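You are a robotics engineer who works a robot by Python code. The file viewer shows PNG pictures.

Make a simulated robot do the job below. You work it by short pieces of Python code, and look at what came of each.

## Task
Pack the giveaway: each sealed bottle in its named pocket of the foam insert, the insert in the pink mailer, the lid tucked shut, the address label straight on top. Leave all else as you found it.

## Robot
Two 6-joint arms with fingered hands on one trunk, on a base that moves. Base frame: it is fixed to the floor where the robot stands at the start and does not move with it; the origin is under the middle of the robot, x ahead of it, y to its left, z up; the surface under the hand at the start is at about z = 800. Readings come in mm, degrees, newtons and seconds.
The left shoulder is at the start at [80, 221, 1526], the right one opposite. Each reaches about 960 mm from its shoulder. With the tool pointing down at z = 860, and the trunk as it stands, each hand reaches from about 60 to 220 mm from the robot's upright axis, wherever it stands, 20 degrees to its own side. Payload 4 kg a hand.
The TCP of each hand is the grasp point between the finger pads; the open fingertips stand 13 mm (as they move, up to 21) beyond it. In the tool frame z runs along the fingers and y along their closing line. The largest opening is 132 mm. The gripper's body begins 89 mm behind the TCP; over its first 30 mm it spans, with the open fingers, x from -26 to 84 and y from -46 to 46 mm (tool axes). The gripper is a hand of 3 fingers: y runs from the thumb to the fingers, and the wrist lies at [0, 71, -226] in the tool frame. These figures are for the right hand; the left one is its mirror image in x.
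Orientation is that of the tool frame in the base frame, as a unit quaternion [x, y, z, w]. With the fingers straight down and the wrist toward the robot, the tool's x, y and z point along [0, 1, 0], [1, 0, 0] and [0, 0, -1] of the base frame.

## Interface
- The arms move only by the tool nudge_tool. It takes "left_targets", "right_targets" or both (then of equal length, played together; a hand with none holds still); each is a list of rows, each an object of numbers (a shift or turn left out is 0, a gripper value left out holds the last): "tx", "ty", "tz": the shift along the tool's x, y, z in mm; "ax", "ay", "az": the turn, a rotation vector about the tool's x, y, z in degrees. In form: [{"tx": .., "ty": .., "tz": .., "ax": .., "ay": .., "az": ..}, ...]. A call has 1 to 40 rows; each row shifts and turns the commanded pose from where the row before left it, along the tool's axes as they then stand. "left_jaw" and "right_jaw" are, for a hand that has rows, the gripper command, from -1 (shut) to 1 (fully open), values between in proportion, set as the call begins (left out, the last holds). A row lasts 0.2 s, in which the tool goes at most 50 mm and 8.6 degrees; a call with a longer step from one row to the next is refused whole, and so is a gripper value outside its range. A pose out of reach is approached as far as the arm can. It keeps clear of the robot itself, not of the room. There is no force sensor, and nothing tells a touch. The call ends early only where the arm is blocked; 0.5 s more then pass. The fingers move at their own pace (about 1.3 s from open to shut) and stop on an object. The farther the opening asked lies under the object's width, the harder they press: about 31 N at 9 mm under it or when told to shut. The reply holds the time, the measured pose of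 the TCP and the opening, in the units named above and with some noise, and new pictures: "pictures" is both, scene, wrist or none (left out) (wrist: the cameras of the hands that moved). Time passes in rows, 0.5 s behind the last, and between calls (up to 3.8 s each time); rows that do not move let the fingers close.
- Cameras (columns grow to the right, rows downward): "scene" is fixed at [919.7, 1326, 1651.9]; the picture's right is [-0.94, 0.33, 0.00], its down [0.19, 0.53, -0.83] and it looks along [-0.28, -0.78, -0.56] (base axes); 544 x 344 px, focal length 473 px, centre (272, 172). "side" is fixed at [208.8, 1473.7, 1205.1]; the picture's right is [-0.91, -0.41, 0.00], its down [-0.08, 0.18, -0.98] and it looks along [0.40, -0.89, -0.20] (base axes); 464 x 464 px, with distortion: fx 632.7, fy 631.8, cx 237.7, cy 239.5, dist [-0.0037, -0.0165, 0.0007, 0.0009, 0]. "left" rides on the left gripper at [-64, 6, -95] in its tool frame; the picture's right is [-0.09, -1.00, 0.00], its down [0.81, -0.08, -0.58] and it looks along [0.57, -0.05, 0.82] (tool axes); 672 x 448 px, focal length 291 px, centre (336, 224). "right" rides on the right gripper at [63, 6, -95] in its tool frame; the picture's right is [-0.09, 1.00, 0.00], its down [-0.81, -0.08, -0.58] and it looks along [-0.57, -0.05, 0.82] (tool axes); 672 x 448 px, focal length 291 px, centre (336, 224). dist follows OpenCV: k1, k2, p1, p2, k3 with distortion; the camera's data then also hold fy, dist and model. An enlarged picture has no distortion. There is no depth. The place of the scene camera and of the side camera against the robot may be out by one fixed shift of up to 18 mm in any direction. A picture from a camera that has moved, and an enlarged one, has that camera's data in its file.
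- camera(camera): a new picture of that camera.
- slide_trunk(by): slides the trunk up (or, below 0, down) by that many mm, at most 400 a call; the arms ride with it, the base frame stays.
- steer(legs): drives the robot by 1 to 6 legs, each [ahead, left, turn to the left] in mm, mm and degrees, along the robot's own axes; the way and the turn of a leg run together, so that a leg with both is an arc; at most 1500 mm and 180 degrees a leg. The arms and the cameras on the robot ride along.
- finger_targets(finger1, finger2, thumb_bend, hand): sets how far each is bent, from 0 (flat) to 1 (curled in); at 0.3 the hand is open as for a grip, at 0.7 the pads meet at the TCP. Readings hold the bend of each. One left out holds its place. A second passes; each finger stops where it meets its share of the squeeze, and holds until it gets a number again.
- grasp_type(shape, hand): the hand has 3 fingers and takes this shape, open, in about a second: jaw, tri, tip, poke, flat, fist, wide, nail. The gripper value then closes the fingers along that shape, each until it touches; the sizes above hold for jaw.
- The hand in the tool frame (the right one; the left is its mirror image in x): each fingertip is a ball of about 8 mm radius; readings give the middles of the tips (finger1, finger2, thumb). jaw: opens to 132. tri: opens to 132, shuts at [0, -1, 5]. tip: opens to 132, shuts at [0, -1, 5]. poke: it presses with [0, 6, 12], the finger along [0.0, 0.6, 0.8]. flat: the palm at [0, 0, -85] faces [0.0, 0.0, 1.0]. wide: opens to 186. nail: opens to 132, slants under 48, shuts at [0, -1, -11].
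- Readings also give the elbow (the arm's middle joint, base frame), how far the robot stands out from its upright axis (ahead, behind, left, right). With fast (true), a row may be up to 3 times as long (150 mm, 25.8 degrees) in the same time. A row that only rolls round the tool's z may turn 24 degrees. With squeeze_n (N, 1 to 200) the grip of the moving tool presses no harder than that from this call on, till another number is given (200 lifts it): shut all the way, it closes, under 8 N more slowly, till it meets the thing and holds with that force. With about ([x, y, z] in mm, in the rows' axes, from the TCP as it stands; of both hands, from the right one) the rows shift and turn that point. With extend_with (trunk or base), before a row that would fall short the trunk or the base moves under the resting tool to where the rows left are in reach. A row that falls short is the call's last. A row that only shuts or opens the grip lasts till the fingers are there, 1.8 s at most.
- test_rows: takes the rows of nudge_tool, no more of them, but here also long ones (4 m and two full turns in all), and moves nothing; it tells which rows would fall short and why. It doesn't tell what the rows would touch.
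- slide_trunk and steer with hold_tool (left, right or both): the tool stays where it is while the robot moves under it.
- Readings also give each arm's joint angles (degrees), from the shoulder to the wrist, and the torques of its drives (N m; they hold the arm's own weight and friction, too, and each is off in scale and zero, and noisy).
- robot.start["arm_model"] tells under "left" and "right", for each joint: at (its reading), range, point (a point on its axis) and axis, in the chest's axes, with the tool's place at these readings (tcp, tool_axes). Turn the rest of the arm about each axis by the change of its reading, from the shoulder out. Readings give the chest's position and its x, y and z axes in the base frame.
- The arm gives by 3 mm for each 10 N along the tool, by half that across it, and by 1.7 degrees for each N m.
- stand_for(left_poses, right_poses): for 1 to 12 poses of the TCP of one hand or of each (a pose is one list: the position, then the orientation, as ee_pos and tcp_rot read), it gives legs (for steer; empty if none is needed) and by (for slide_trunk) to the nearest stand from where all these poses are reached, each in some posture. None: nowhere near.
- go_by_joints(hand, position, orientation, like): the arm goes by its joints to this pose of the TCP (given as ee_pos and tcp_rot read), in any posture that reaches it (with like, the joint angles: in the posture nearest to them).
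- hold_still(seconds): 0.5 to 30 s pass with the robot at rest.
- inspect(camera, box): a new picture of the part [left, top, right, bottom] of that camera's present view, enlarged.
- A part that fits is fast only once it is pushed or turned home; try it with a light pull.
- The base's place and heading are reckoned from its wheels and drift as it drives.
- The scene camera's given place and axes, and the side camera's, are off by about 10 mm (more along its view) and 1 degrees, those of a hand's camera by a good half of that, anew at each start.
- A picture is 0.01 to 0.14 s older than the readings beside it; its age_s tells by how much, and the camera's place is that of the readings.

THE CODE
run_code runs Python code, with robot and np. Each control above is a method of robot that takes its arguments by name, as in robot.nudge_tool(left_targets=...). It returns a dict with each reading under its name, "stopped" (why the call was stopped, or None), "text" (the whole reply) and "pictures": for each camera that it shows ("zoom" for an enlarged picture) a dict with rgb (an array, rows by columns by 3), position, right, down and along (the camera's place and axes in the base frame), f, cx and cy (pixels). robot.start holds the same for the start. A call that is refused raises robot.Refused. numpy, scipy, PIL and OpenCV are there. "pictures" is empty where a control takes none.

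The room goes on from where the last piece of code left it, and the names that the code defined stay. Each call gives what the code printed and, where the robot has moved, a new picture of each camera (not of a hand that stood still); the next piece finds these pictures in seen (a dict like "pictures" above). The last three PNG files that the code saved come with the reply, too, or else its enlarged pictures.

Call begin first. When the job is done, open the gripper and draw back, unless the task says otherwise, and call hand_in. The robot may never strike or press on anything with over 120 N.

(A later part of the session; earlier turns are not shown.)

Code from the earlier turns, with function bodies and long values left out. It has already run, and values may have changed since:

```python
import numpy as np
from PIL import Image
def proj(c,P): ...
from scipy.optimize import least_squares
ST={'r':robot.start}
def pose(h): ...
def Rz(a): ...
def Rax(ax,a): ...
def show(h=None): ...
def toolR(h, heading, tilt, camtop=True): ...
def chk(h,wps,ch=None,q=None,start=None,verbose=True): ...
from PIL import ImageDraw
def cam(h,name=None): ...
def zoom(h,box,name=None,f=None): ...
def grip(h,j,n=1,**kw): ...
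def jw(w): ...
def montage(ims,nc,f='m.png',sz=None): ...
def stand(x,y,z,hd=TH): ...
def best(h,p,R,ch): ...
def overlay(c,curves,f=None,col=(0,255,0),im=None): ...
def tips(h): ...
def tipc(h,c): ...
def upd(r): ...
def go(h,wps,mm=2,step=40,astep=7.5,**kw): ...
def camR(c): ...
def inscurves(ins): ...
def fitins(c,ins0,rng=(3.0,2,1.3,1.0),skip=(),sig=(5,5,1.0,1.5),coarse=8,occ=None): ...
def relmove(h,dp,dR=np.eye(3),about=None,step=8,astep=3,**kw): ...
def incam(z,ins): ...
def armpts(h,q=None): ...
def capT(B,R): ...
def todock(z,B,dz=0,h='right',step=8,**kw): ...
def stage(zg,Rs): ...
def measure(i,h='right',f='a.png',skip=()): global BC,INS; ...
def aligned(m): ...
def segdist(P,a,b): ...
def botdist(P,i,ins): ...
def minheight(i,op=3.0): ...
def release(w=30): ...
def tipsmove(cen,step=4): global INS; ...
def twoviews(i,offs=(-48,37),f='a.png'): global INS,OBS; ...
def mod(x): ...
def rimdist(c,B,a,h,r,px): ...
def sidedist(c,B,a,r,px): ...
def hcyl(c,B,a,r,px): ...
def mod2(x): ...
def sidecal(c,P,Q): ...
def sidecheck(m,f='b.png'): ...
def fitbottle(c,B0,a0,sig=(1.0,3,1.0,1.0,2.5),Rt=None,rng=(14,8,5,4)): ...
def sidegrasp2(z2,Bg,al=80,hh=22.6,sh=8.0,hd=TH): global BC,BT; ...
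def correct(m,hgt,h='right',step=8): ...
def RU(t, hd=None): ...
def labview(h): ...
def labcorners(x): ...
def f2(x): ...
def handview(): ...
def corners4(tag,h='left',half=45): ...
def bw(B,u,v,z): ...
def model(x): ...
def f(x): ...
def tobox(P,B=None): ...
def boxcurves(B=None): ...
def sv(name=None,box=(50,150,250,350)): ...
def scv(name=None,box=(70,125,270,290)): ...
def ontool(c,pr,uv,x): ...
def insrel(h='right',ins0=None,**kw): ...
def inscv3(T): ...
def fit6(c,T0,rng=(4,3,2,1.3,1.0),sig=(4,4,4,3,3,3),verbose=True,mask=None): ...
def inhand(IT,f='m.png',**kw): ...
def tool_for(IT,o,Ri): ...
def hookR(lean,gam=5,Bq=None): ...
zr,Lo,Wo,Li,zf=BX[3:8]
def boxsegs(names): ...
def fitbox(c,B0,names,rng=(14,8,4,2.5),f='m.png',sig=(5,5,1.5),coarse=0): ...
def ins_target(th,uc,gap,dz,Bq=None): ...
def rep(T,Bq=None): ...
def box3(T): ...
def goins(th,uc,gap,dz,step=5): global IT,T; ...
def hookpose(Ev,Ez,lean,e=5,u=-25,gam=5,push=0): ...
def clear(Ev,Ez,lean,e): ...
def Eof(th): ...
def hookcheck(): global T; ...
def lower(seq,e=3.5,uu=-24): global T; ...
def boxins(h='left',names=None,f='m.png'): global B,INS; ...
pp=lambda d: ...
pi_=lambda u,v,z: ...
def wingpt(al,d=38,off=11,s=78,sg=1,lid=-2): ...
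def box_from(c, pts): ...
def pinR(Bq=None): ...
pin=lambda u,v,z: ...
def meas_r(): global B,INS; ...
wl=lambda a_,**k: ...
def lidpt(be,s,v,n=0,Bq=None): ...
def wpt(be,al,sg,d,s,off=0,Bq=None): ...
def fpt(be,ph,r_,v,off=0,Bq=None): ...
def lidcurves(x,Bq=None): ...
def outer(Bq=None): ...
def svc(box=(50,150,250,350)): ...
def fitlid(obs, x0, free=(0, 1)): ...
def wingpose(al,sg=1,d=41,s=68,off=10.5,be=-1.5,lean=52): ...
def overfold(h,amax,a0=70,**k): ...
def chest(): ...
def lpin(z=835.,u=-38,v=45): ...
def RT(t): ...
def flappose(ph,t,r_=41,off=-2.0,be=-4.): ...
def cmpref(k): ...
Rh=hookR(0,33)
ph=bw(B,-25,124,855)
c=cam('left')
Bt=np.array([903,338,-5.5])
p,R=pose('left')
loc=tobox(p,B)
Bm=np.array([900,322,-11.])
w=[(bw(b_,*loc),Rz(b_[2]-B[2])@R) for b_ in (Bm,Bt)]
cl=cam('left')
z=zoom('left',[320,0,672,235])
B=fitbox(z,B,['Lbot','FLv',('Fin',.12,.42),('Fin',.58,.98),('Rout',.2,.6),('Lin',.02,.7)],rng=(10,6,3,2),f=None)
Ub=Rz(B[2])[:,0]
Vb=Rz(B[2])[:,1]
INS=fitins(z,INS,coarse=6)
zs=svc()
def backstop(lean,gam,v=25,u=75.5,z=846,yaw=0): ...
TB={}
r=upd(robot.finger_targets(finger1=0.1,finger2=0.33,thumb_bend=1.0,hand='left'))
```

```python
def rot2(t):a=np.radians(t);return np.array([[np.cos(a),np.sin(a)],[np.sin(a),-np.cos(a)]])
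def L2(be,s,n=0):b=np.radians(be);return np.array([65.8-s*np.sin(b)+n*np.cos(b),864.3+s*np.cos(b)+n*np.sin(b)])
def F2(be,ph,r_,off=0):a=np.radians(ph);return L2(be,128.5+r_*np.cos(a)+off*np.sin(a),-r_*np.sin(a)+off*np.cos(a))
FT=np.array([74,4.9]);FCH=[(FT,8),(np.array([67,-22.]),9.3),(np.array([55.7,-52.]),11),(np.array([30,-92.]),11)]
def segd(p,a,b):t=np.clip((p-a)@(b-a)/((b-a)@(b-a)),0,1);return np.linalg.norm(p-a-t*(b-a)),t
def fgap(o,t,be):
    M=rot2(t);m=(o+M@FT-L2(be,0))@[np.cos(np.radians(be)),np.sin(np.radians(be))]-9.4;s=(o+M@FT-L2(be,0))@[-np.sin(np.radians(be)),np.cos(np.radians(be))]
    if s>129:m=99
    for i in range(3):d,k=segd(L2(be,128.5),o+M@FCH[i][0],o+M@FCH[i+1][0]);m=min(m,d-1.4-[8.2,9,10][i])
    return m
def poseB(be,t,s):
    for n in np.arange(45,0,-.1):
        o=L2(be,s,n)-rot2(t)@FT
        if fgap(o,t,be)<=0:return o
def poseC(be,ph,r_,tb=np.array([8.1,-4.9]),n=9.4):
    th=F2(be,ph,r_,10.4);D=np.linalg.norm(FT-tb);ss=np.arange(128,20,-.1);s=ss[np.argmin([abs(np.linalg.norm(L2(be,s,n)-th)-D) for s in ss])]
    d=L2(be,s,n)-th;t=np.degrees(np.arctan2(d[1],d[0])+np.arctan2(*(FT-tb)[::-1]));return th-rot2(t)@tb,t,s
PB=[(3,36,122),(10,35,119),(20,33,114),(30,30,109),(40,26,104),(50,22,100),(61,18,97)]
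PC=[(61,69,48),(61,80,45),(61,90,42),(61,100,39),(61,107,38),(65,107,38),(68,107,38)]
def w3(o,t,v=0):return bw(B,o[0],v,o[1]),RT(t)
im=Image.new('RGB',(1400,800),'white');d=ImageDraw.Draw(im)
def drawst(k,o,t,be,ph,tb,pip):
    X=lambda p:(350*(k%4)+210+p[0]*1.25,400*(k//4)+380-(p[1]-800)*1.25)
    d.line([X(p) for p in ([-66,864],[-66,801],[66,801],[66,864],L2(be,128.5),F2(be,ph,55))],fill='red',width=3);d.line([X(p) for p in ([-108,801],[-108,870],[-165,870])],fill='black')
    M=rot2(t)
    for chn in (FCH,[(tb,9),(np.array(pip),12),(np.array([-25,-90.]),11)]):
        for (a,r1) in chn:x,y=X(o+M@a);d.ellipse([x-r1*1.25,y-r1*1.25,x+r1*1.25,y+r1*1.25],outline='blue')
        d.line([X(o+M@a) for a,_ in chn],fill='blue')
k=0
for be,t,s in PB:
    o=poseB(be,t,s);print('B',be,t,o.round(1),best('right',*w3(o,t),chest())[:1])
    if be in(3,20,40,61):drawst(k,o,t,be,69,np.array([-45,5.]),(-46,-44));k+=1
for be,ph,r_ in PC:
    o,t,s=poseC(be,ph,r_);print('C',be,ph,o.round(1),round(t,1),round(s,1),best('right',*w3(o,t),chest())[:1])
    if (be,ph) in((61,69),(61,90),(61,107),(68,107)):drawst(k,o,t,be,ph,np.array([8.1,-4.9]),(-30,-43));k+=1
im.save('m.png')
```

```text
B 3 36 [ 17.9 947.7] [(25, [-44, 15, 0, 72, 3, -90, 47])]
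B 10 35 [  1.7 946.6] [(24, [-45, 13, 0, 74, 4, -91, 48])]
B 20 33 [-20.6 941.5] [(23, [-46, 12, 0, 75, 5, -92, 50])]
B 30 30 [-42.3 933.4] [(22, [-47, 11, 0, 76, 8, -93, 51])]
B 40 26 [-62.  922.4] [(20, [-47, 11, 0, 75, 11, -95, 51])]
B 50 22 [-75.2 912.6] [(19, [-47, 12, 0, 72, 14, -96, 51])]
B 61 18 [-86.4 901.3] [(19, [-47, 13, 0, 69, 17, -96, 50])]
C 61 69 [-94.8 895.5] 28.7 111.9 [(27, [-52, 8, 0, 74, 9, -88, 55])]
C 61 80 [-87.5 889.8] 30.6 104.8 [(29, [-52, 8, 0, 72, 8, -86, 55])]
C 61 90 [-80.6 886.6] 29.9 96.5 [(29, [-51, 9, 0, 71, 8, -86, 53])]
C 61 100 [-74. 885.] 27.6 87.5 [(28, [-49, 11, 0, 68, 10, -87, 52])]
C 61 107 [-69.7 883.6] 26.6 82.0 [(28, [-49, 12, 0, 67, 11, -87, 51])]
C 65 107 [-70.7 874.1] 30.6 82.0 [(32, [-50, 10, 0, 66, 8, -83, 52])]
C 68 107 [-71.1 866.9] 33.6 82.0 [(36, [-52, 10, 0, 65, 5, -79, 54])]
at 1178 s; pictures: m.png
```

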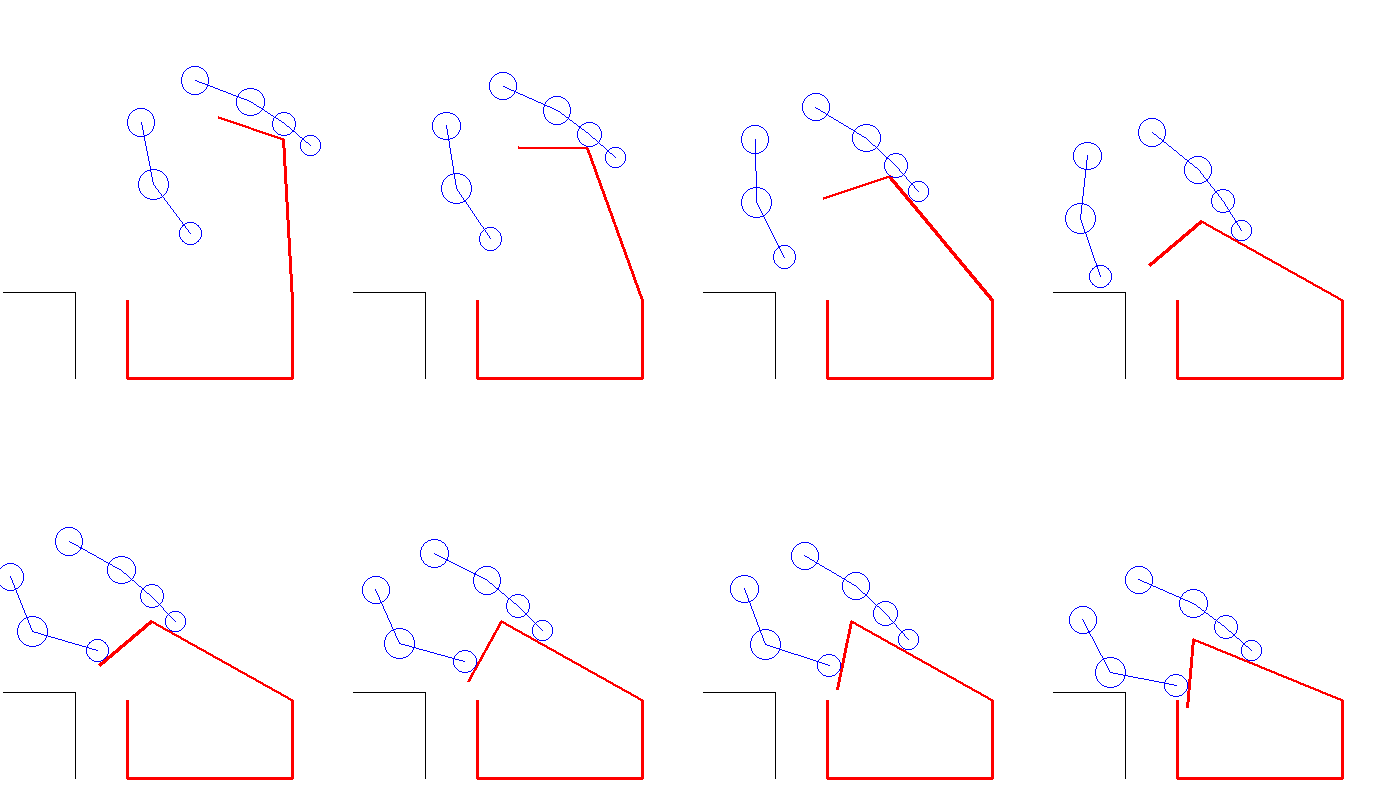

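```python
PB=[(3,36,122),(10,35,120),(20,32,118),(30,27,116),(40,20,114),(50,13,112),(61,8,112)]
WB={be:w3(poseB(be,t,s),t) for be,t,s in PB}
for be in WB:print(be,best('right',*WB[be],chest())[:1],tobox(WB[be][0]+WB[be][1]@[0,-45,5],B).round())
go('left',[(bw(B,-40,235,1010),hookR(30,20))],step=25)
p0,R0=WB[3]
go('right',[(p0+[0,0,110]-Vb*120-Ub*40,Rax(Vb,-35)@toolR('right',B[2]+70,0)),(p0+[0,0,75]-Ub*35,R0),(p0+[0,0,20]-Ub*5,R0)],step=25,astep=6);upd(robot.hold_still(seconds=0.5))
c=cam('right');zs=svc();montage([overlay(c,lidcurves([3.5,90,90,69])+outer()[:1]+tipc('right',c)),overlay(zs,lidcurves([3.5,90,90,69])+outer())],2,'m.png')
```

```text
3 [(25, [-44, 15, 0, 72, 3, -90, 47])] [-16.  -0. 917.]
10 [(24, [-45, 13, 0, 74, 4, -91, 48])] [-33.  -0. 918.]
20 [(21, [-46, 12, 0, 77, 6, -94, 50])] [-60.   0. 917.]
30 [(18, [-47, 11, 0, 77, 10, -97, 51])] [-88.  -0. 917.]
40 [(14, [-46, 12, 0, 76, 15, -101, 51])] [-112.    0.  917.]
50 [(11, [-45, 14, 0, 73, 20, -104, 50])] [-130.   -0.  917.]
61 [(10, [-44, 15, 0, 69, 24, -105, 50])] [-145.   -0.  910.]
left hand would fall short: row 2 (row 2: joint 5 at its end (1 is at the shoulder); short by 14.0 mm and 5.0 degrees; the last pose is in reach with the trunk moved by -500.0 mm; with extend_with the robot looks for a place from which the rows are in reach)
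left fingertips at the last pose, as now bent (base frame): [[914.0, 660.0, 973.0], [891.0, 632.0, 969.0], [889.0, 612.0, 1017.0]]
  wp [ 891.5  577.6 1010. ] q [  43.6    6.8    0.    80.1   68.2 -115.    58.5] err 17.7 margin 0.0
Traceback (most recent call last):
  File "code224", line 5, in <module>
    go('left',[(bw(B,-40,235,1010),hookR(30,20))],step=25)
    ~~^^^^^^^^^^^^^^^^^^^^^^^^^^^^^^^^^^^^^^^^^^^^^^^^^^^^
  File "code36", line 7, in go
    print(t);chk(h,wps);raise RuntimeError('path check failed')
                        ^^^^^^^^^^^^^^^^^^^^^^^^^^^^^^^^^^^^^^^
RuntimeError: path check failed
at 1178 s; pictures: scene, side
```

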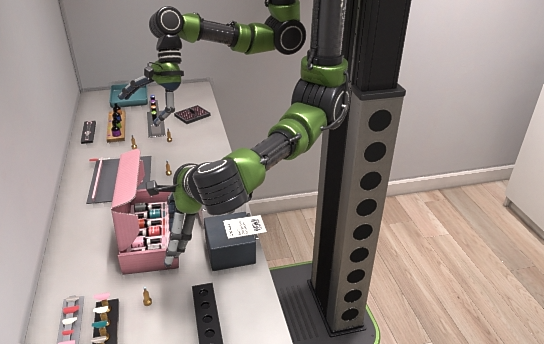

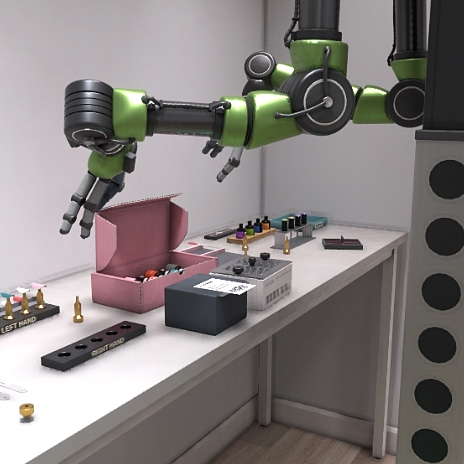

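```python
p0,R0=WB[3]
go('right',[(p0+[0,0,115]-Vb*120-Ub*40,Rax(Vb,-38)@toolR('right',B[2]+65,0)),(p0+[0,0,80]-Ub*40,RT(40)),(p0+[0,0,20]-Ub*5,R0)],step=25,astep=6);upd(robot.hold_still(seconds=0.5))
c=cam('right');zs=svc();montage([overlay(c,lidcurves([3.5,90,90,69])+outer()[:1]+tipc('right',c)),overlay(zs,lidcurves([3.5,90,90,69])+outer())],2,'m.png')
```

```text
at 1182 s; pictures: scene, right, side, m.png
```

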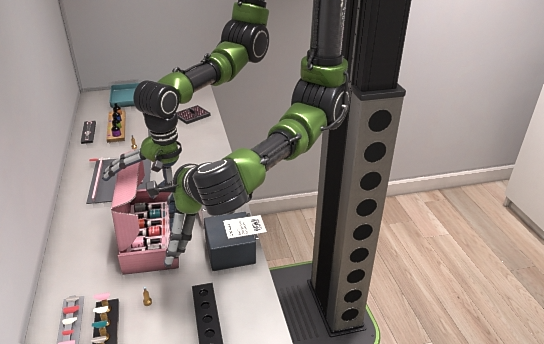

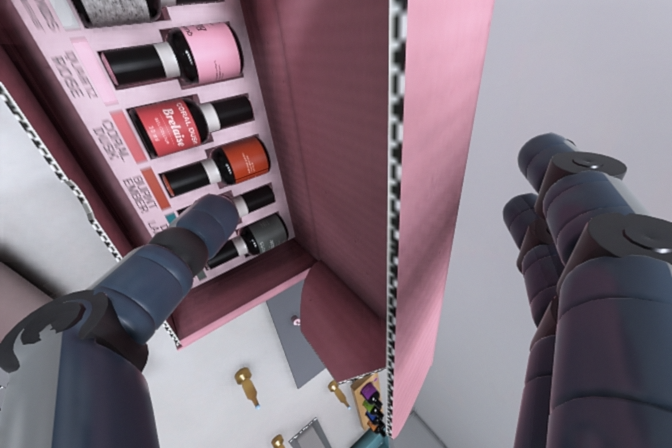

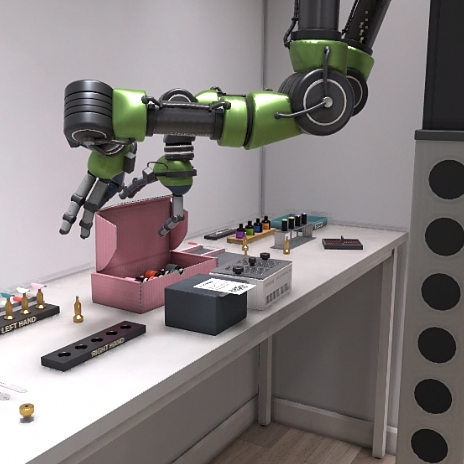

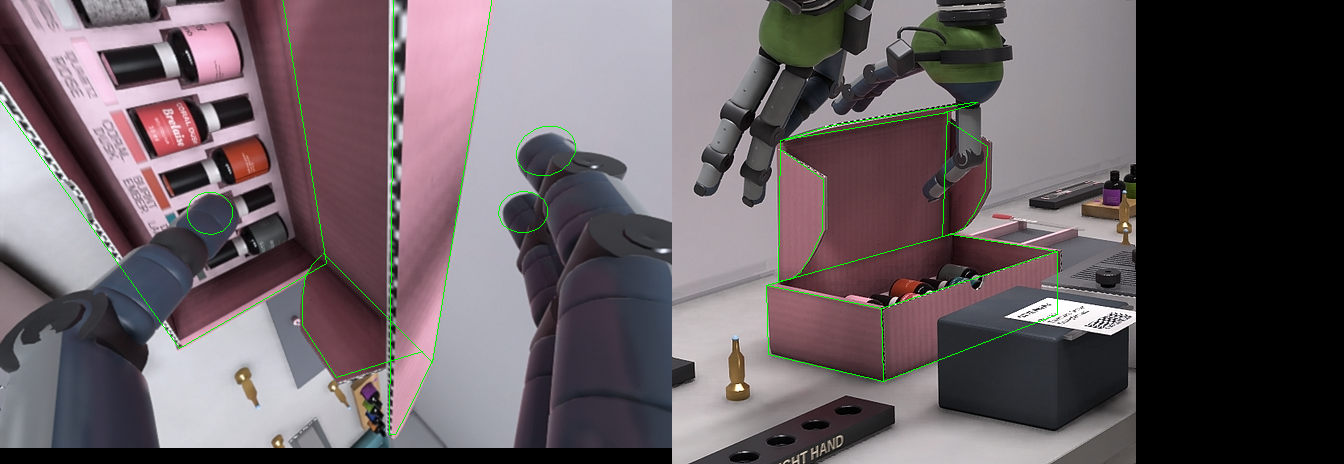

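```python
def lidview(x,f='m.png'):
    upd(robot.hold_still(seconds=0.5));c=cam('right');zs=svc((70,180,240,350));cl=zoom('left',[320,0,672,235])
    montage([overlay(c,lidcurves(x)+outer()[:1]),overlay(zs,lidcurves(x)+outer()),overlay(cl,lidcurves(x)+outer())],2,f);return c,zs,cl
go('right',[WB[3]],step=5);go('right',[WB[10],WB[20],WB[30]],step=4,astep=2);c,zs,cl=lidview([30,90,90,69]);print(ST['r']['right_fingertips'])
```

```text
[[12.4, 73.9, 5.4], [-11.5, 73.2, 7.0], [0.5, -45.4, 5.0]]
at 1188 s; pictures: scene, right, side, m.png
```

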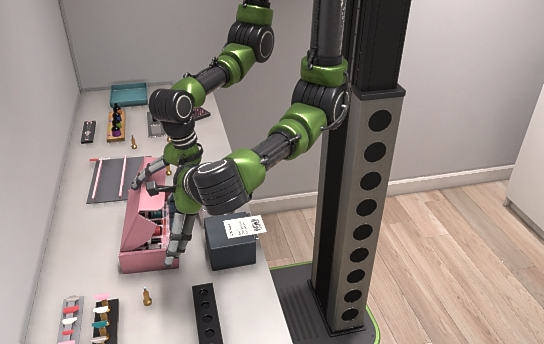

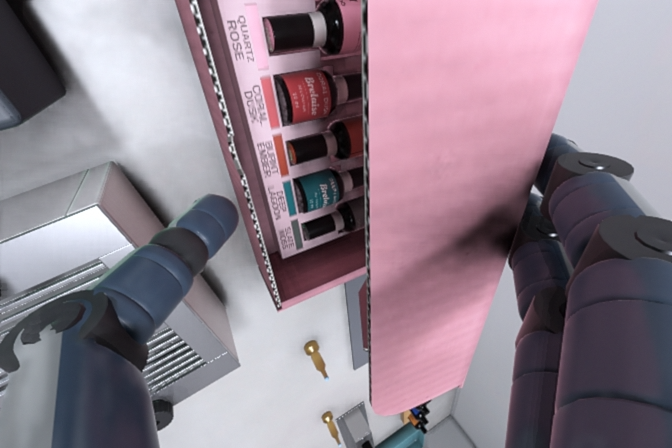

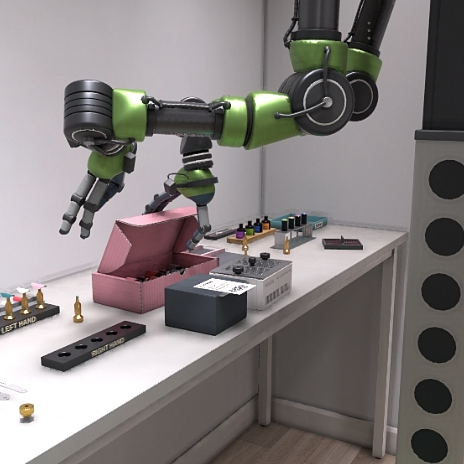

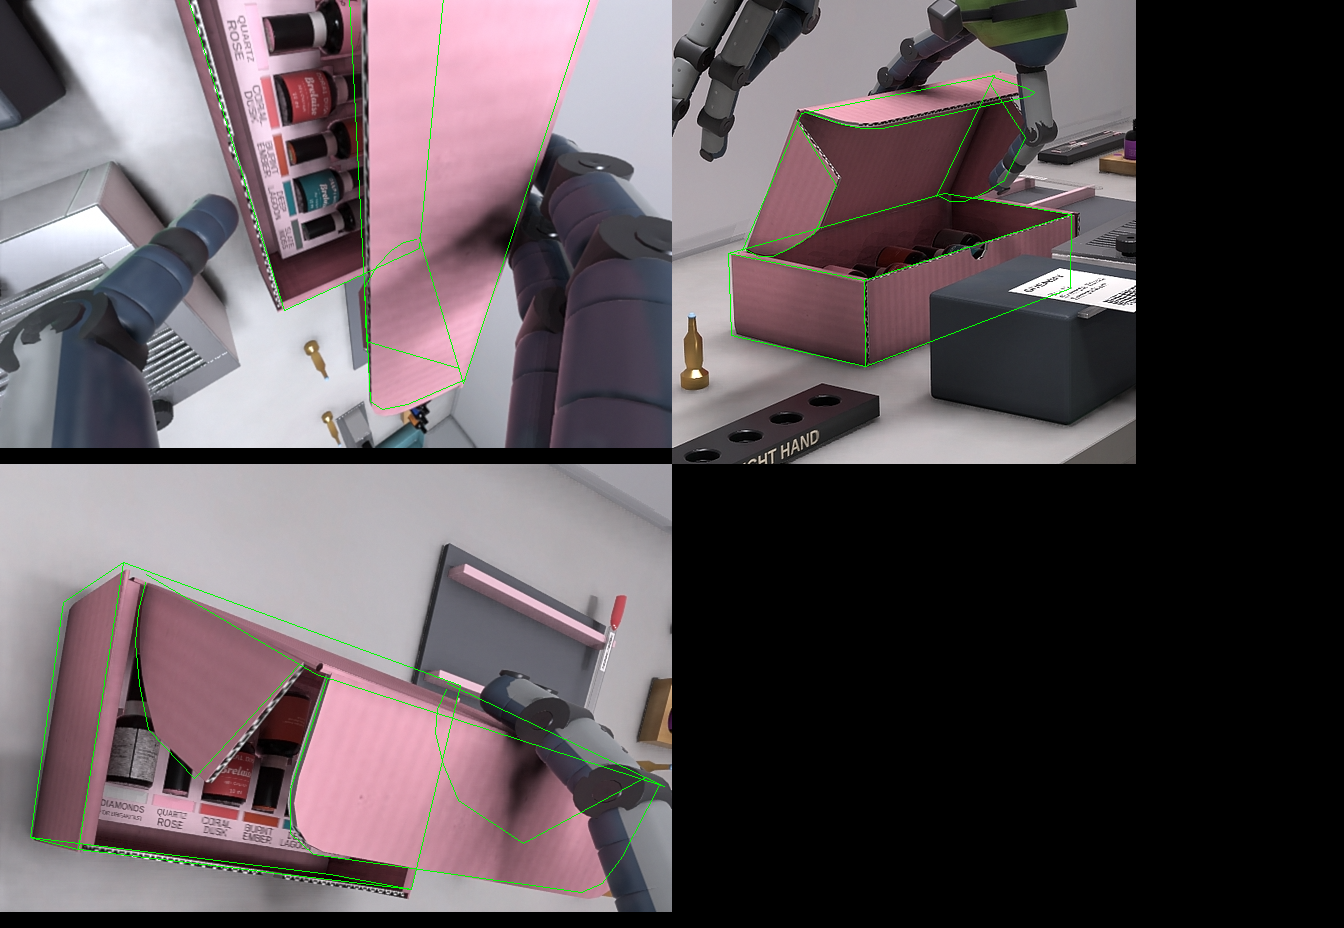

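```python
import inspect as _i
show()
print(B)
print({k:(np.round(tobox(v[0],B),1)) for k,v in WB.items()})
```

```text
left [ 864.1  558.6 1017.3] z [0.392, -0.348, -0.852] y [0.089, 0.936, -0.341] w 55.9 q [43.1, -6.8, 0.0, 100.2, 63.8, -110.9, 57.3]
right [843.1 345.5 941.1] z [0.448, -0.078, -0.891] y [0.88, -0.136, 0.454] w 105.2 q [-47.0, 10.4, 0.0, 78.5, 9.7, -97.4, 50.8]
[893.4 339.3  -9.2]
{3: array([ 17.9,  -0. , 947.7]), 10: array([  0.6,  -0. , 947.4]), 20: array([-25. ,  -0. , 945.6]), 30: array([-49.7,  -0. , 941.7]), 40: array([-71.5,   0. , 937. ]), 50: array([-87.2,  -0. , 931.6]), 61: array([-101.6,    0. ,  921.4])}
at 1188 s; pictures: none, as the robot has not moved
```

```python
c,zs,cl=lidview([29,90,90,69])
print(ST['r']['right_fingertips'],ST['r']['left_fingertips'])
print(FT)
```

```text
[[12.4, 73.9, 5.4], [-11.5, 73.2, 7.0], [0.5, -45.4, 5.0]] [[-12.2, 93.7, -6.2], [13.1, 69.5, 5.4], [-0.2, 26.7, -25.8]]
[74.   4.9]
at 1188 s; pictures: scene, side, m.png
```

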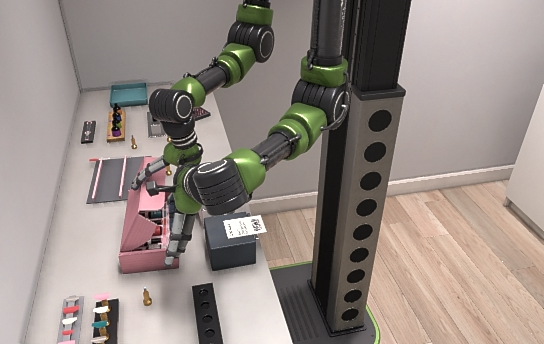

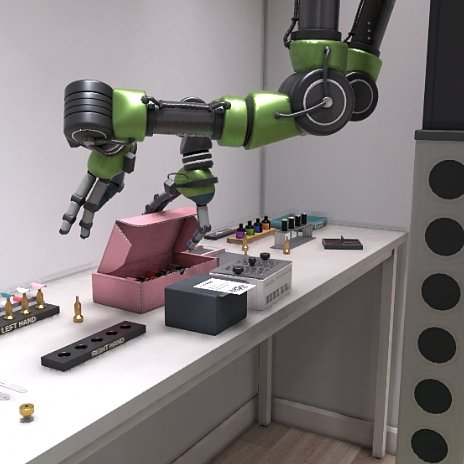

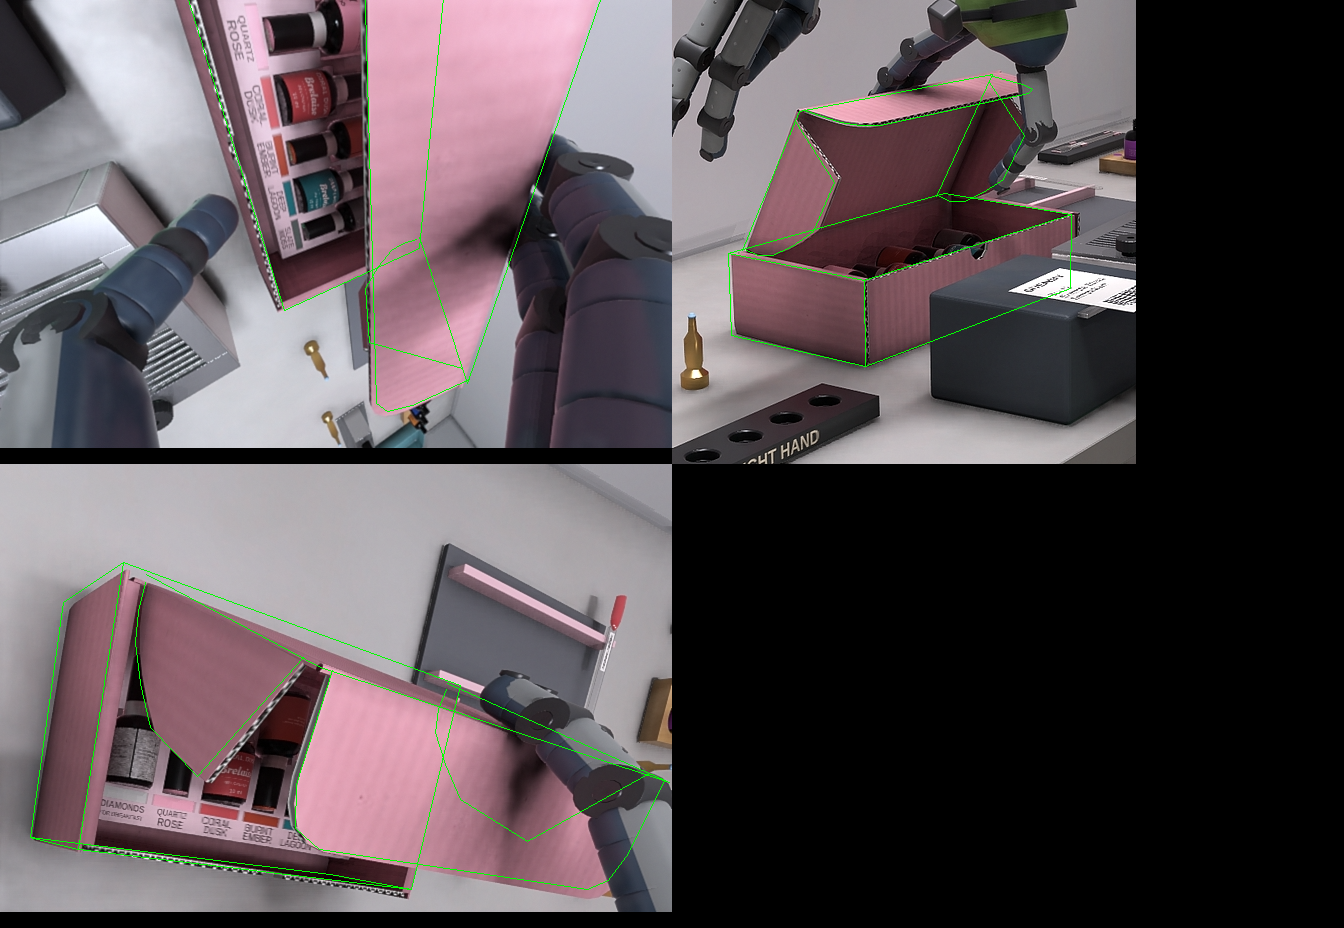

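```python
go('right',[WB[40]],step=4,astep=2)
c,zs,cl=lidview([39,90,90,69])
```

```text
at 1191 s; pictures: scene, right, side, m.png
```

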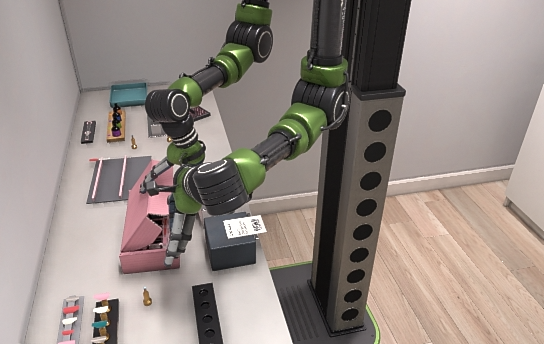

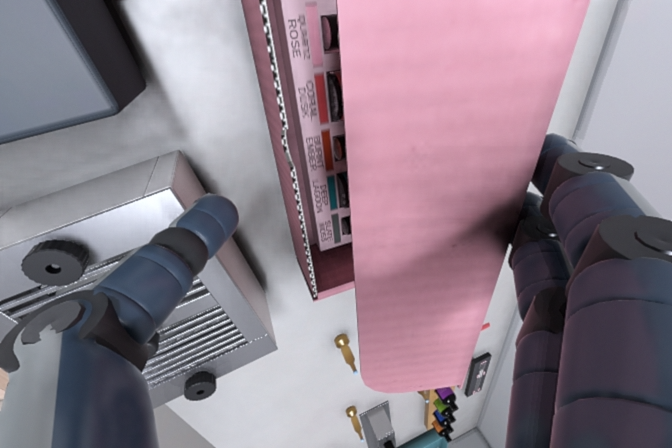

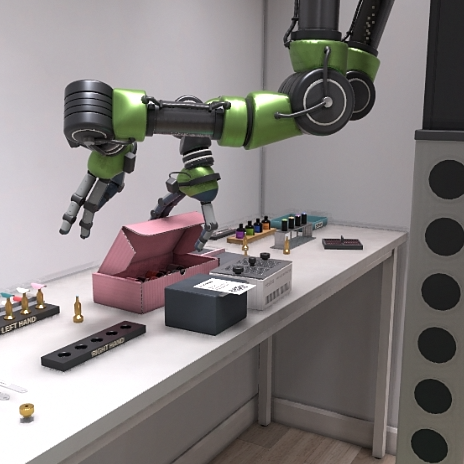

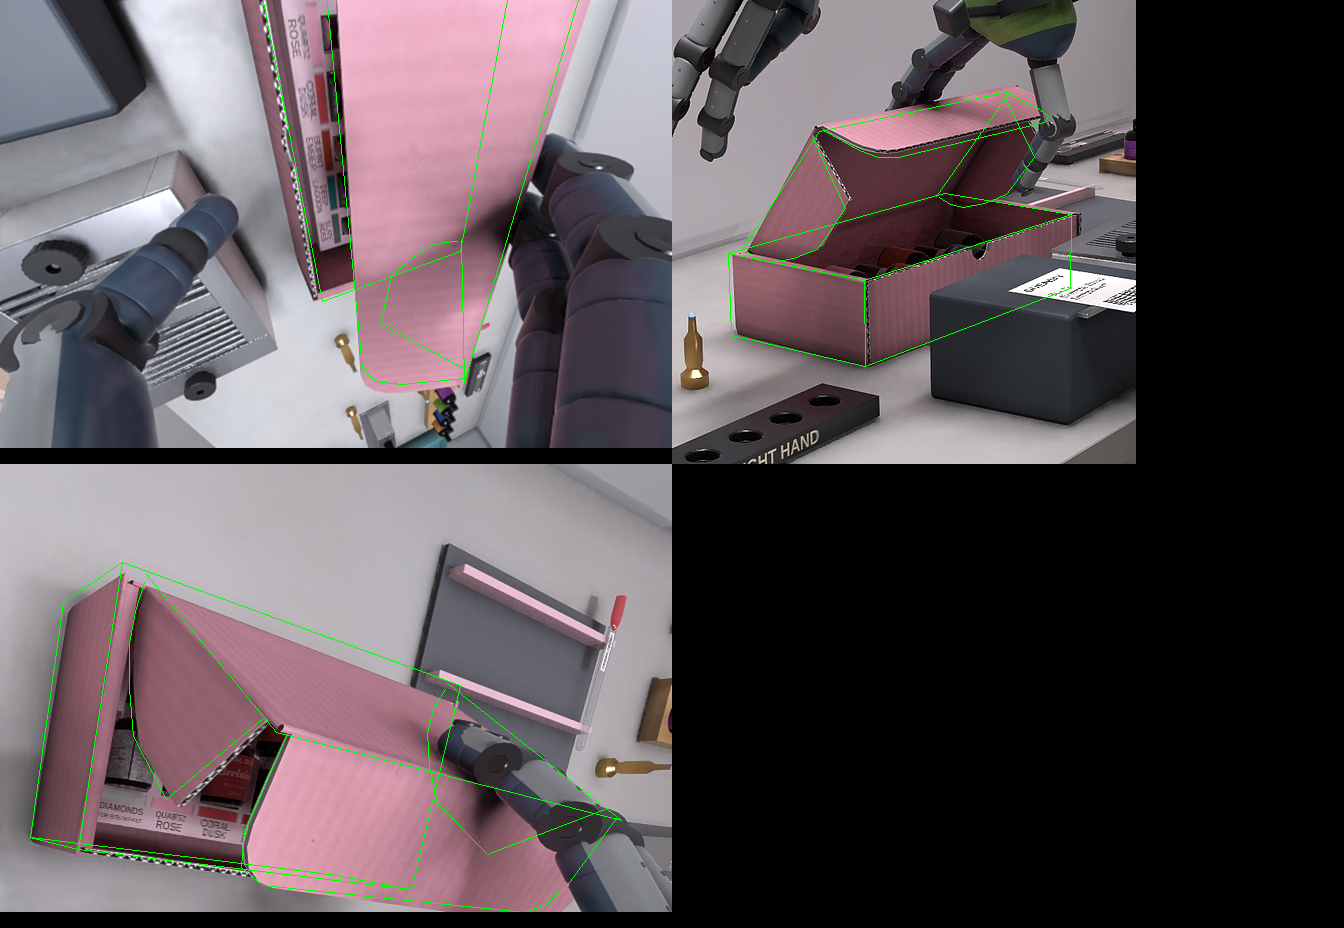

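```python
a=zoom('side',[150,205,230,285]);b=zoom('scene',[110,140,200,200]);d=zoom('side',[85,215,165,295])
montage([a['rgb'],b['rgb'],d['rgb']],2,'m.png')
```

```text
Traceback (most recent call last):
  File "code230", line 2, in <module>
    montage([a['rgb'],b['rgb'],d['rgb']],2,'m.png')
    ~~~~~~~^^^^^^^^^^^^^^^^^^^^^^^^^^^^^^^^^^^^^^^^
  File "code21", line 16, in montage
    w=max(i.size[0] for i in ims);h=max(i.size[1] for i in ims);W=Image.new('RGB',(w*nc,h*((len(ims)+nc-1)//nc)))
  File "code21", line 16, in <genexpr>
    w=max(i.size[0] for i in ims);h=max(i.size[1] for i in ims);W=Image.new('RGB',(w*nc,h*((len(ims)+nc-1)//nc)))
          ~~~~~~^^^
TypeError: 'int' object is not subscriptable
at 1191 s; pictures: 2007_zoom.png, 2008_zoom.png, 2009_zoom.png
```

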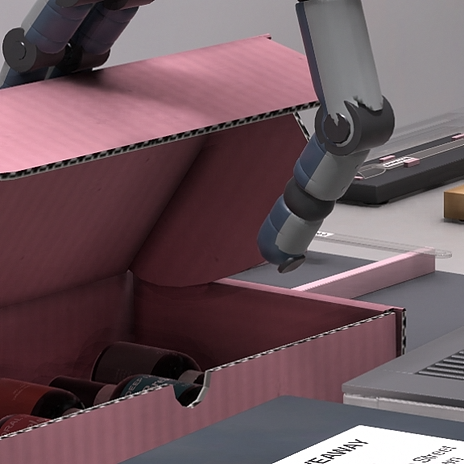

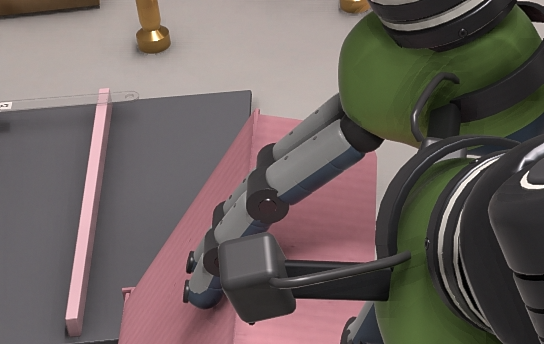

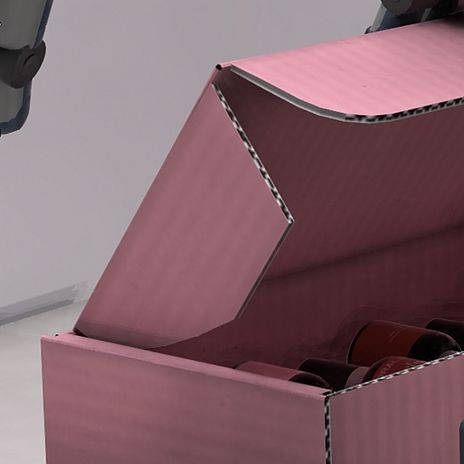

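```python
go('right',[WB[50]],step=4,astep=2)
c,zs,cl=lidview([49,90,90,69])
```

```text
at 1193 s; pictures: scene, right, side, m.png
```

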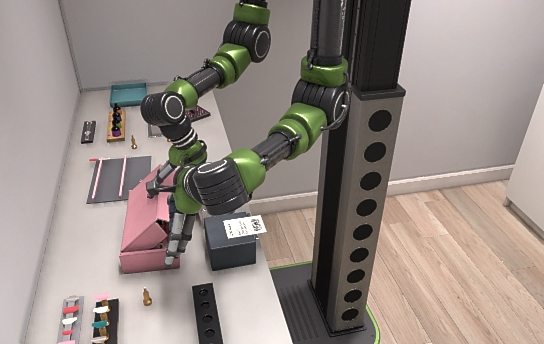

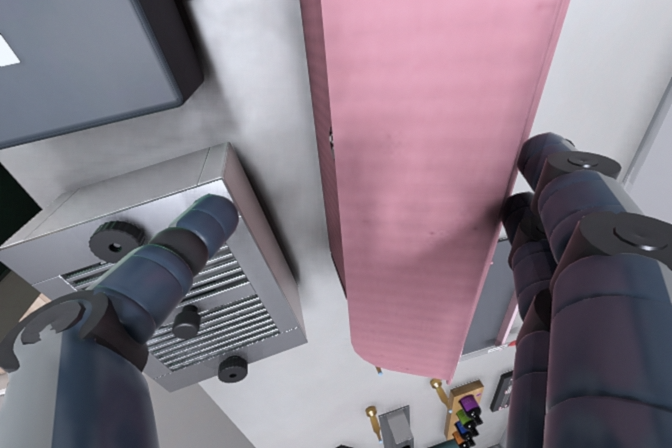

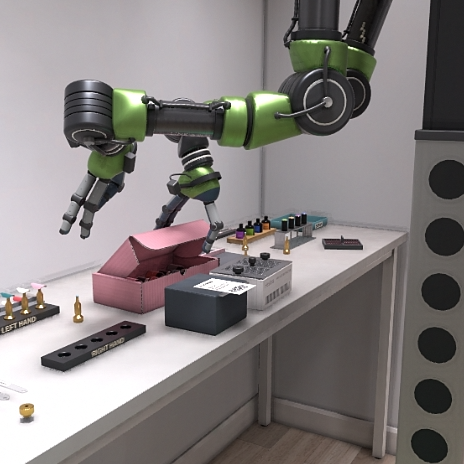

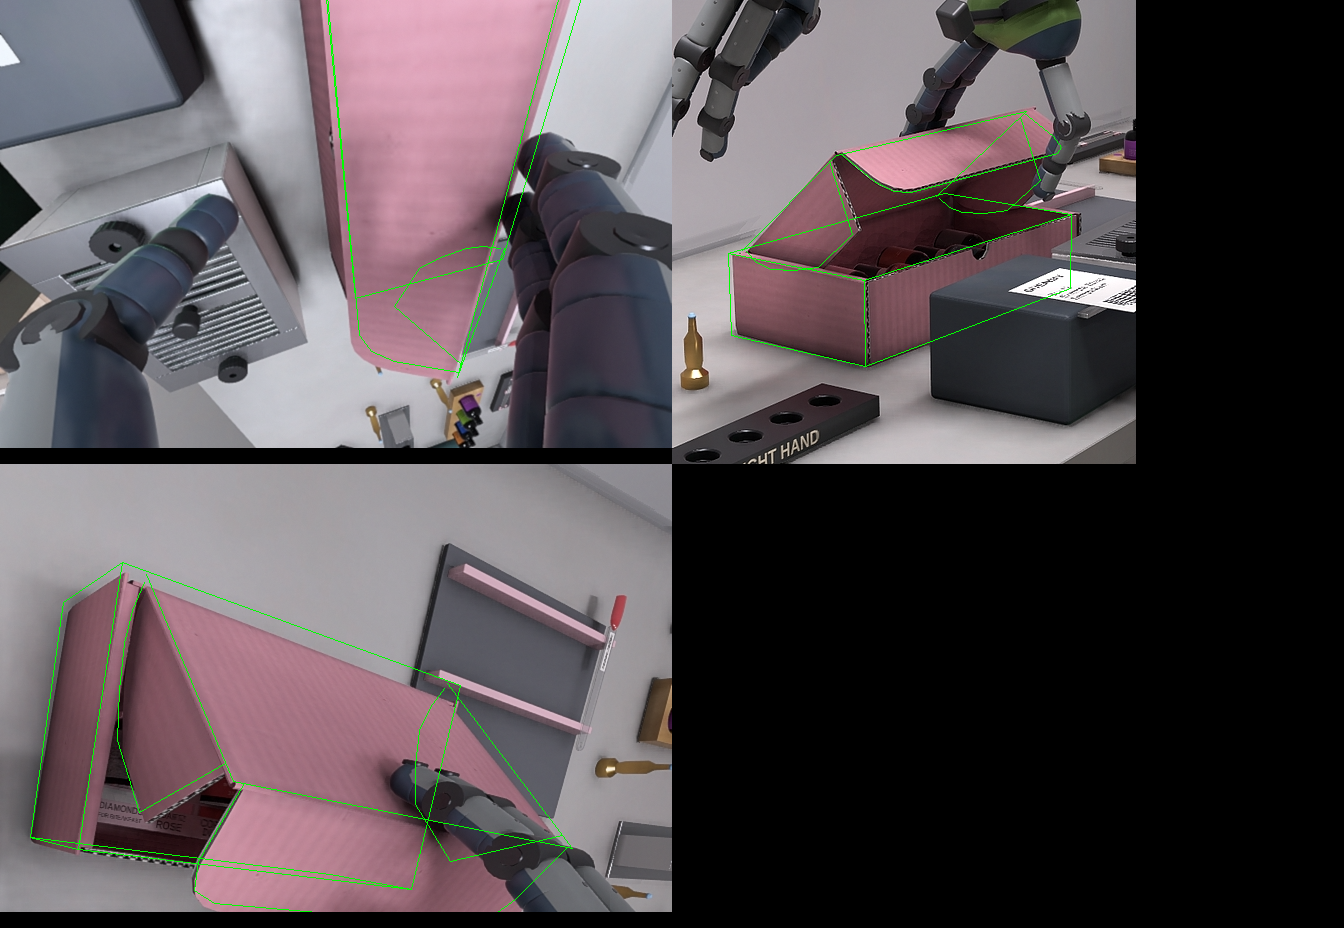

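```python
a=zoom('left',[320,30,440,210]);b=zoom('left',[520,100,640,200]);overlay(a,outer(),'a.png');overlay(b,outer(),'b.png')
```

```text
at 1193 s; pictures: a.png, b.png
```

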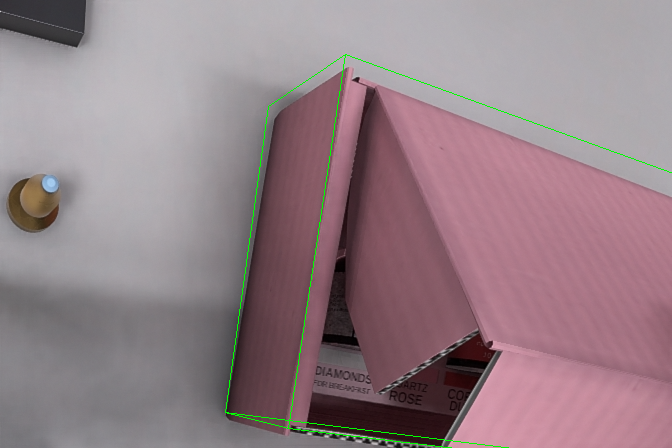

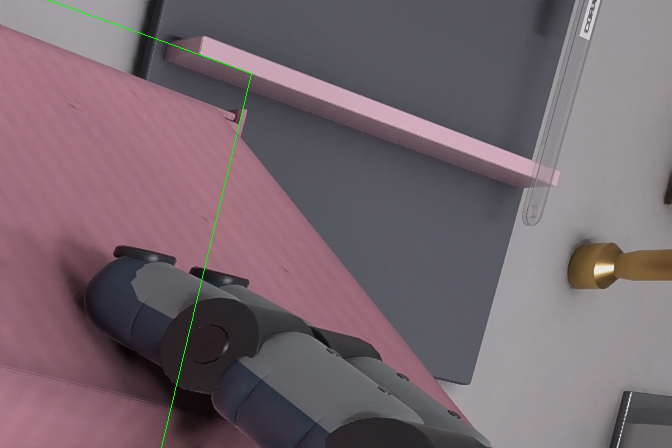

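```python
zs=svc((70,180,240,350));zs2=svc((150,205,230,285))
def fitpts(obs,B0):
    L=dict(FL=(-Wo/2,Lo/2,zr),FR=(-Wo/2,-Lo/2,zr),BL=(Wo/2,Lo/2,zr),BR=(Wo/2,-Lo/2,zr),FLb=(-Wo/2,Lo/2,800.5),BLb=(Wo/2,Lo/2,800.5),FRb=(-Wo/2,-Lo/2,800.5),BRb=(Wo/2,-Lo/2,800.5))
    def f(x):
        out=[]
        for c,k,q in obs:
            P=bw(x,*L[k]);s=c['f']/((P-c['position'])@c['along']);out+=list((proj(c,P)-np.array(q))/s)
        return out
    o=least_squares(f,B0);print(o.x.round(1),np.round(o.fun,1));return o.x
B1=fitpts([(a,'BL',(347,68)),(a,'FL',(288,431)),(a,'BLb',(274,119)),(a,'FLb',(228,419)),(b,'BR',(246,110))],B)
B2=fitpts([(zs,'BL',(61,255)),(zs,'FL',(196,280)),(zs,'FLb',(196,366)),(zs2,'FR',(404,309))],B)
cr=cam('right');montage([overlay(cr,outer(B1)+lidcurves([50,90,90,69],B1)),overlay(zs,outer(B1)+lidcurves([50,90,90,69],B1))],2,'m.png')
```

```text
[887.2 338.7 -10.5] [ 1.7 -0.6 -0.3  2.3 -0.1 -1.3 -1.6  0.4  1.2 -0.4]
[888.4 337.5 -10.5] [ 1.  -1.7 -0.7  0.5  0.6  0.7 -0.9  1.2]
at 1193 s; pictures: m.png
```

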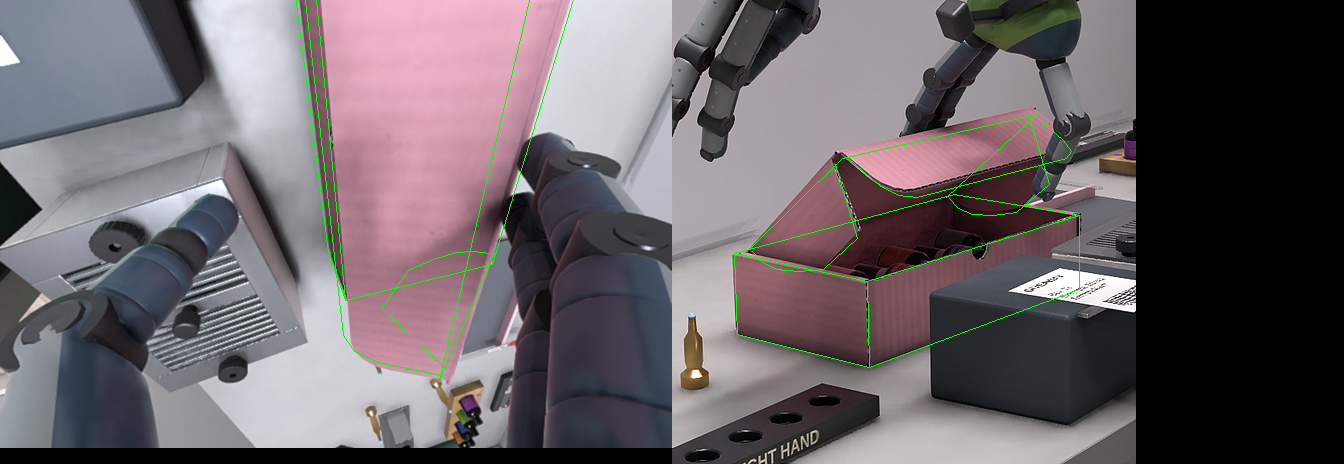

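```python
Bold=B.copy()
WBb={k:(tobox(v[0],Bold),np.degrees(np.arctan2((Rz(-Bold[2])@v[1][:,2])[0],-(Rz(-Bold[2])@v[1][:,2])[2]))) for k,v in WB.items()}
print({k:(np.round(v[0],1),round(v[1],1)) for k,v in WBb.items()})
B=np.array([887.6,338.3,-10.5])
print(np.round([tobox(t,B) for t in tips('right')],1))
for be,ph,r_ in [(61,69,46),(61,80,45),(61,90,42),(61,100,39),(61,107,38),(65,107,38),(68,107,38),(72,104,38)]:
    o,t,s=poseC(be,ph,r_);print(be,ph,r_,o.round(1),round(t,1),round(s,1),'flap tip',F2(be,ph,55).round(1),'crease',L2(be,128.5).round(1))
for lean,gam in [(30,20),(35,25),(30,25)]:
    p,R=backstop(lean,gam);print(lean,gam,tobox(p,B).round(1),best('left',p,R))
    for nm,t in dict(tcp=[0,0,0],f1=[-12.2,93.7,-6.2],f2=[13.1,69.5,5.4],th=[0,26.7,-25.8],palm=[0,0,-85],kn=[12,45,-85],cam=[-64,6,-95],wr=[0,71,-226]).items():print('   ',nm,tobox(p+R@np.array(t),B).round(0))
print(FCH)
```

```text
{3: (array([ 17.9,  -0. , 947.7]), np.float64(36.0)), 10: (array([  0.6,  -0. , 947.4]), np.float64(35.0)), 20: (array([-25. ,  -0. , 945.6]), np.float64(32.0)), 30: (array([-49.7,  -0. , 941.7]), np.float64(27.0)), 40: (array([-71.5,   0. , 937. ]), np.float64(20.0)), 50: (array([-87.2,  -0. , 931.6]), np.float64(13.0)), 61: (array([-101.6,    0. ,  921.4]), np.float64(8.0))}
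[[  -9.3   14.6  943.3]
 [  -8.4   -9.1  942.9]
 [-125.2    1.1  917. ]]
61 69 46 [-93.6 897. ] 26.3 109.1 flap tip [-88.7 891.2] crease [-46.6 926.6]
61 80 45 [-87.5 889.8] 30.6 104.8 flap tip [-81.2 883.9] crease [-46.6 926.6]
61 90 42 [-80.6 886.6] 29.9 96.5 flap tip [-73.3 878.5] crease [-46.6 926.6]
61 100 39 [-74. 885.] 27.6 87.5 flap tip [-64.5 874.6] crease [-46.6 926.6]
61 107 38 [-69.7 883.6] 26.6 82.0 flap tip [-58.  872.8] crease [-46.6 926.6]
65 107 38 [-70.7 874.1] 30.6 82.0 flap tip [-58.3 864.1] crease [-50.7 918.6]
68 107 38 [-71.1 866.9] 33.6 82.0 flap tip [-58.1 857.6] crease [-53.3 912.4]
72 104 38 [-72.9 858. ] 37.5 84.0 flap tip [-60.2 849.1] crease [-56.4 904. ]
Traceback (most recent call last):
  File "code234", line 9, in <module>
    p,R=backstop(lean,gam);print(lean,gam,tobox(p,B).round(1),best('left',p,R))
                                                              ~~~~^^^^^^^^^^^^
TypeError: best() missing 1 required positional argument: 'ch'
at 1193 s; pictures: none, as the robot has not moved
```

```python
for lean,gam in [(30,20),(35,25),(30,25),(35,20)]:
    p,R=backstop(lean,gam);print(lean,gam,tobox(p,B).round(1));print(chk('left',[(p+[0,60,110],R),(p+[0,0,60],R),(p,R)],verbose=False))
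    print('   ',{nm:tobox(p+R@np.array(t),B).round(0).tolist() for nm,t in dict(tcp=[0,0,0],f1=[-12.2,93.7,-6.2],f2=[13.1,69.5,5.4],th=[0,26.7,-25.8],palm=[0,0,-85],kn=[12,45,-85],cam=[-64,6,-95],wr=[0,71,-226]).items()})
print(FCH)
o,t,s=poseC(61,107,38);p,R=w3(o,t)
print('   ',{nm:tobox(p+R@np.array(t),B).round(0).tolist() for nm,t in dict(tcp=[0,0,0],f1=[12,74,5],f2=[-12,74,5],palm=[0,0,-85],kn=[12,45,-85],cam=[63,6,-95],wr=[0,71,-226]).items()})
```

```text
30 20 [ 84.9 -30.1 888.5]
(array([  2.4,  13.5,   0. ,  49.3,  77.9, -74.5,  47.8]), np.float64(0.04246536043917115), np.float64(7.248578439253478))
    {'tcp': [85.0, -30.0, 889.0], 'f1': [94.0, 56.0, 850.0], 'f2': [74.0, 25.0, 846.0], 'th': [76.0, 5.0, 896.0], 'palm': [56.0, 10.0, 958.0], 'kn': [45.0, 47.0, 932.0], 'cam': [113.0, 31.0, 982.0], 'wr': [8.0, 138.0, 1037.0]}
35 25 [ 84.1 -25.8 893.8]
(array([  4.5,  12.3,   0. ,  47.8,  84.8, -75.7,  41.2]), np.float64(0.05348228300944859), np.float64(7.211560419117987))
    {'tcp': [84.0, -26.0, 894.0], 'f1': [92.0, 57.0, 849.0], 'f2': [74.0, 25.0, 845.0], 'th': [73.0, 10.0, 898.0], 'palm': [48.0, 18.0, 957.0], 'kn': [37.0, 52.0, 927.0], 'cam': [102.0, 44.0, 983.0], 'wr': [-11.0, 150.0, 1021.0]}
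30 25 [ 84.1 -29.7 889.2]
(array([  2.3,  10.4,   0. ,  52.5,  80.7, -71.6,  43.9]), np.float64(0.03305441069336198), np.float64(7.561074755569905))
    {'tcp': [84.0, -30.0, 889.0], 'f1': [92.0, 57.0, 852.0], 'f2': [74.0, 25.0, 845.0], 'th': [73.0, 5.0, 896.0], 'palm': [48.0, 9.0, 956.0], 'kn': [37.0, 45.0, 929.0], 'cam': [102.0, 32.0, 984.0], 'wr': [-11.0, 134.0, 1031.0]}
35 20 [ 84.9 -26.2 893.2]
(array([  4.6,  15.6,   0. ,  44. ,  81.9, -78.3,  44.6]), np.float64(0.07580961697841275), np.float64(6.884499570032077))
    {'tcp': [85.0, -26.0, 893.0], 'f1': [94.0, 56.0, 848.0], 'f2': [74.0, 25.0, 845.0], 'th': [76.0, 10.0, 898.0], 'palm': [56.0, 20.0, 959.0], 'kn': [45.0, 54.0, 929.0], 'cam': [113.0, 42.0, 981.0], 'wr': [8.0, 154.0, 1026.0]}
[(array([74. ,  4.9]), 8), (array([ 67., -22.]), 9.3), (array([ 55.7, -52. ]), 11), (array([ 30., -92.]), 11)]
    {'tcp': [-70.0, 0.0, 884.0], 'f1': [-1.0, 12.0, 912.0], 'f2': [-1.0, -12.0, 912.0], 'palm': [-108.0, 0.0, 960.0], 'kn': [-67.0, 12.0, 980.0], 'cam': [-107.0, 63.0, 971.0], 'wr': [-107.0, -0.0, 1117.0]}
at 1193 s; pictures: none, as the robot has not moved
```

```python
W50=w3((-87.2,931.6),13);W55=w3((-94,927.2),10.5);W61=w3((-101.6,921.4),8)
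go('right',[W50,W55,W61],step=3,astep=1.5)
c,zs,cl=lidview([60,90,90,69])
```

```text
at 1195 s; pictures: scene, right, side, m.png
```

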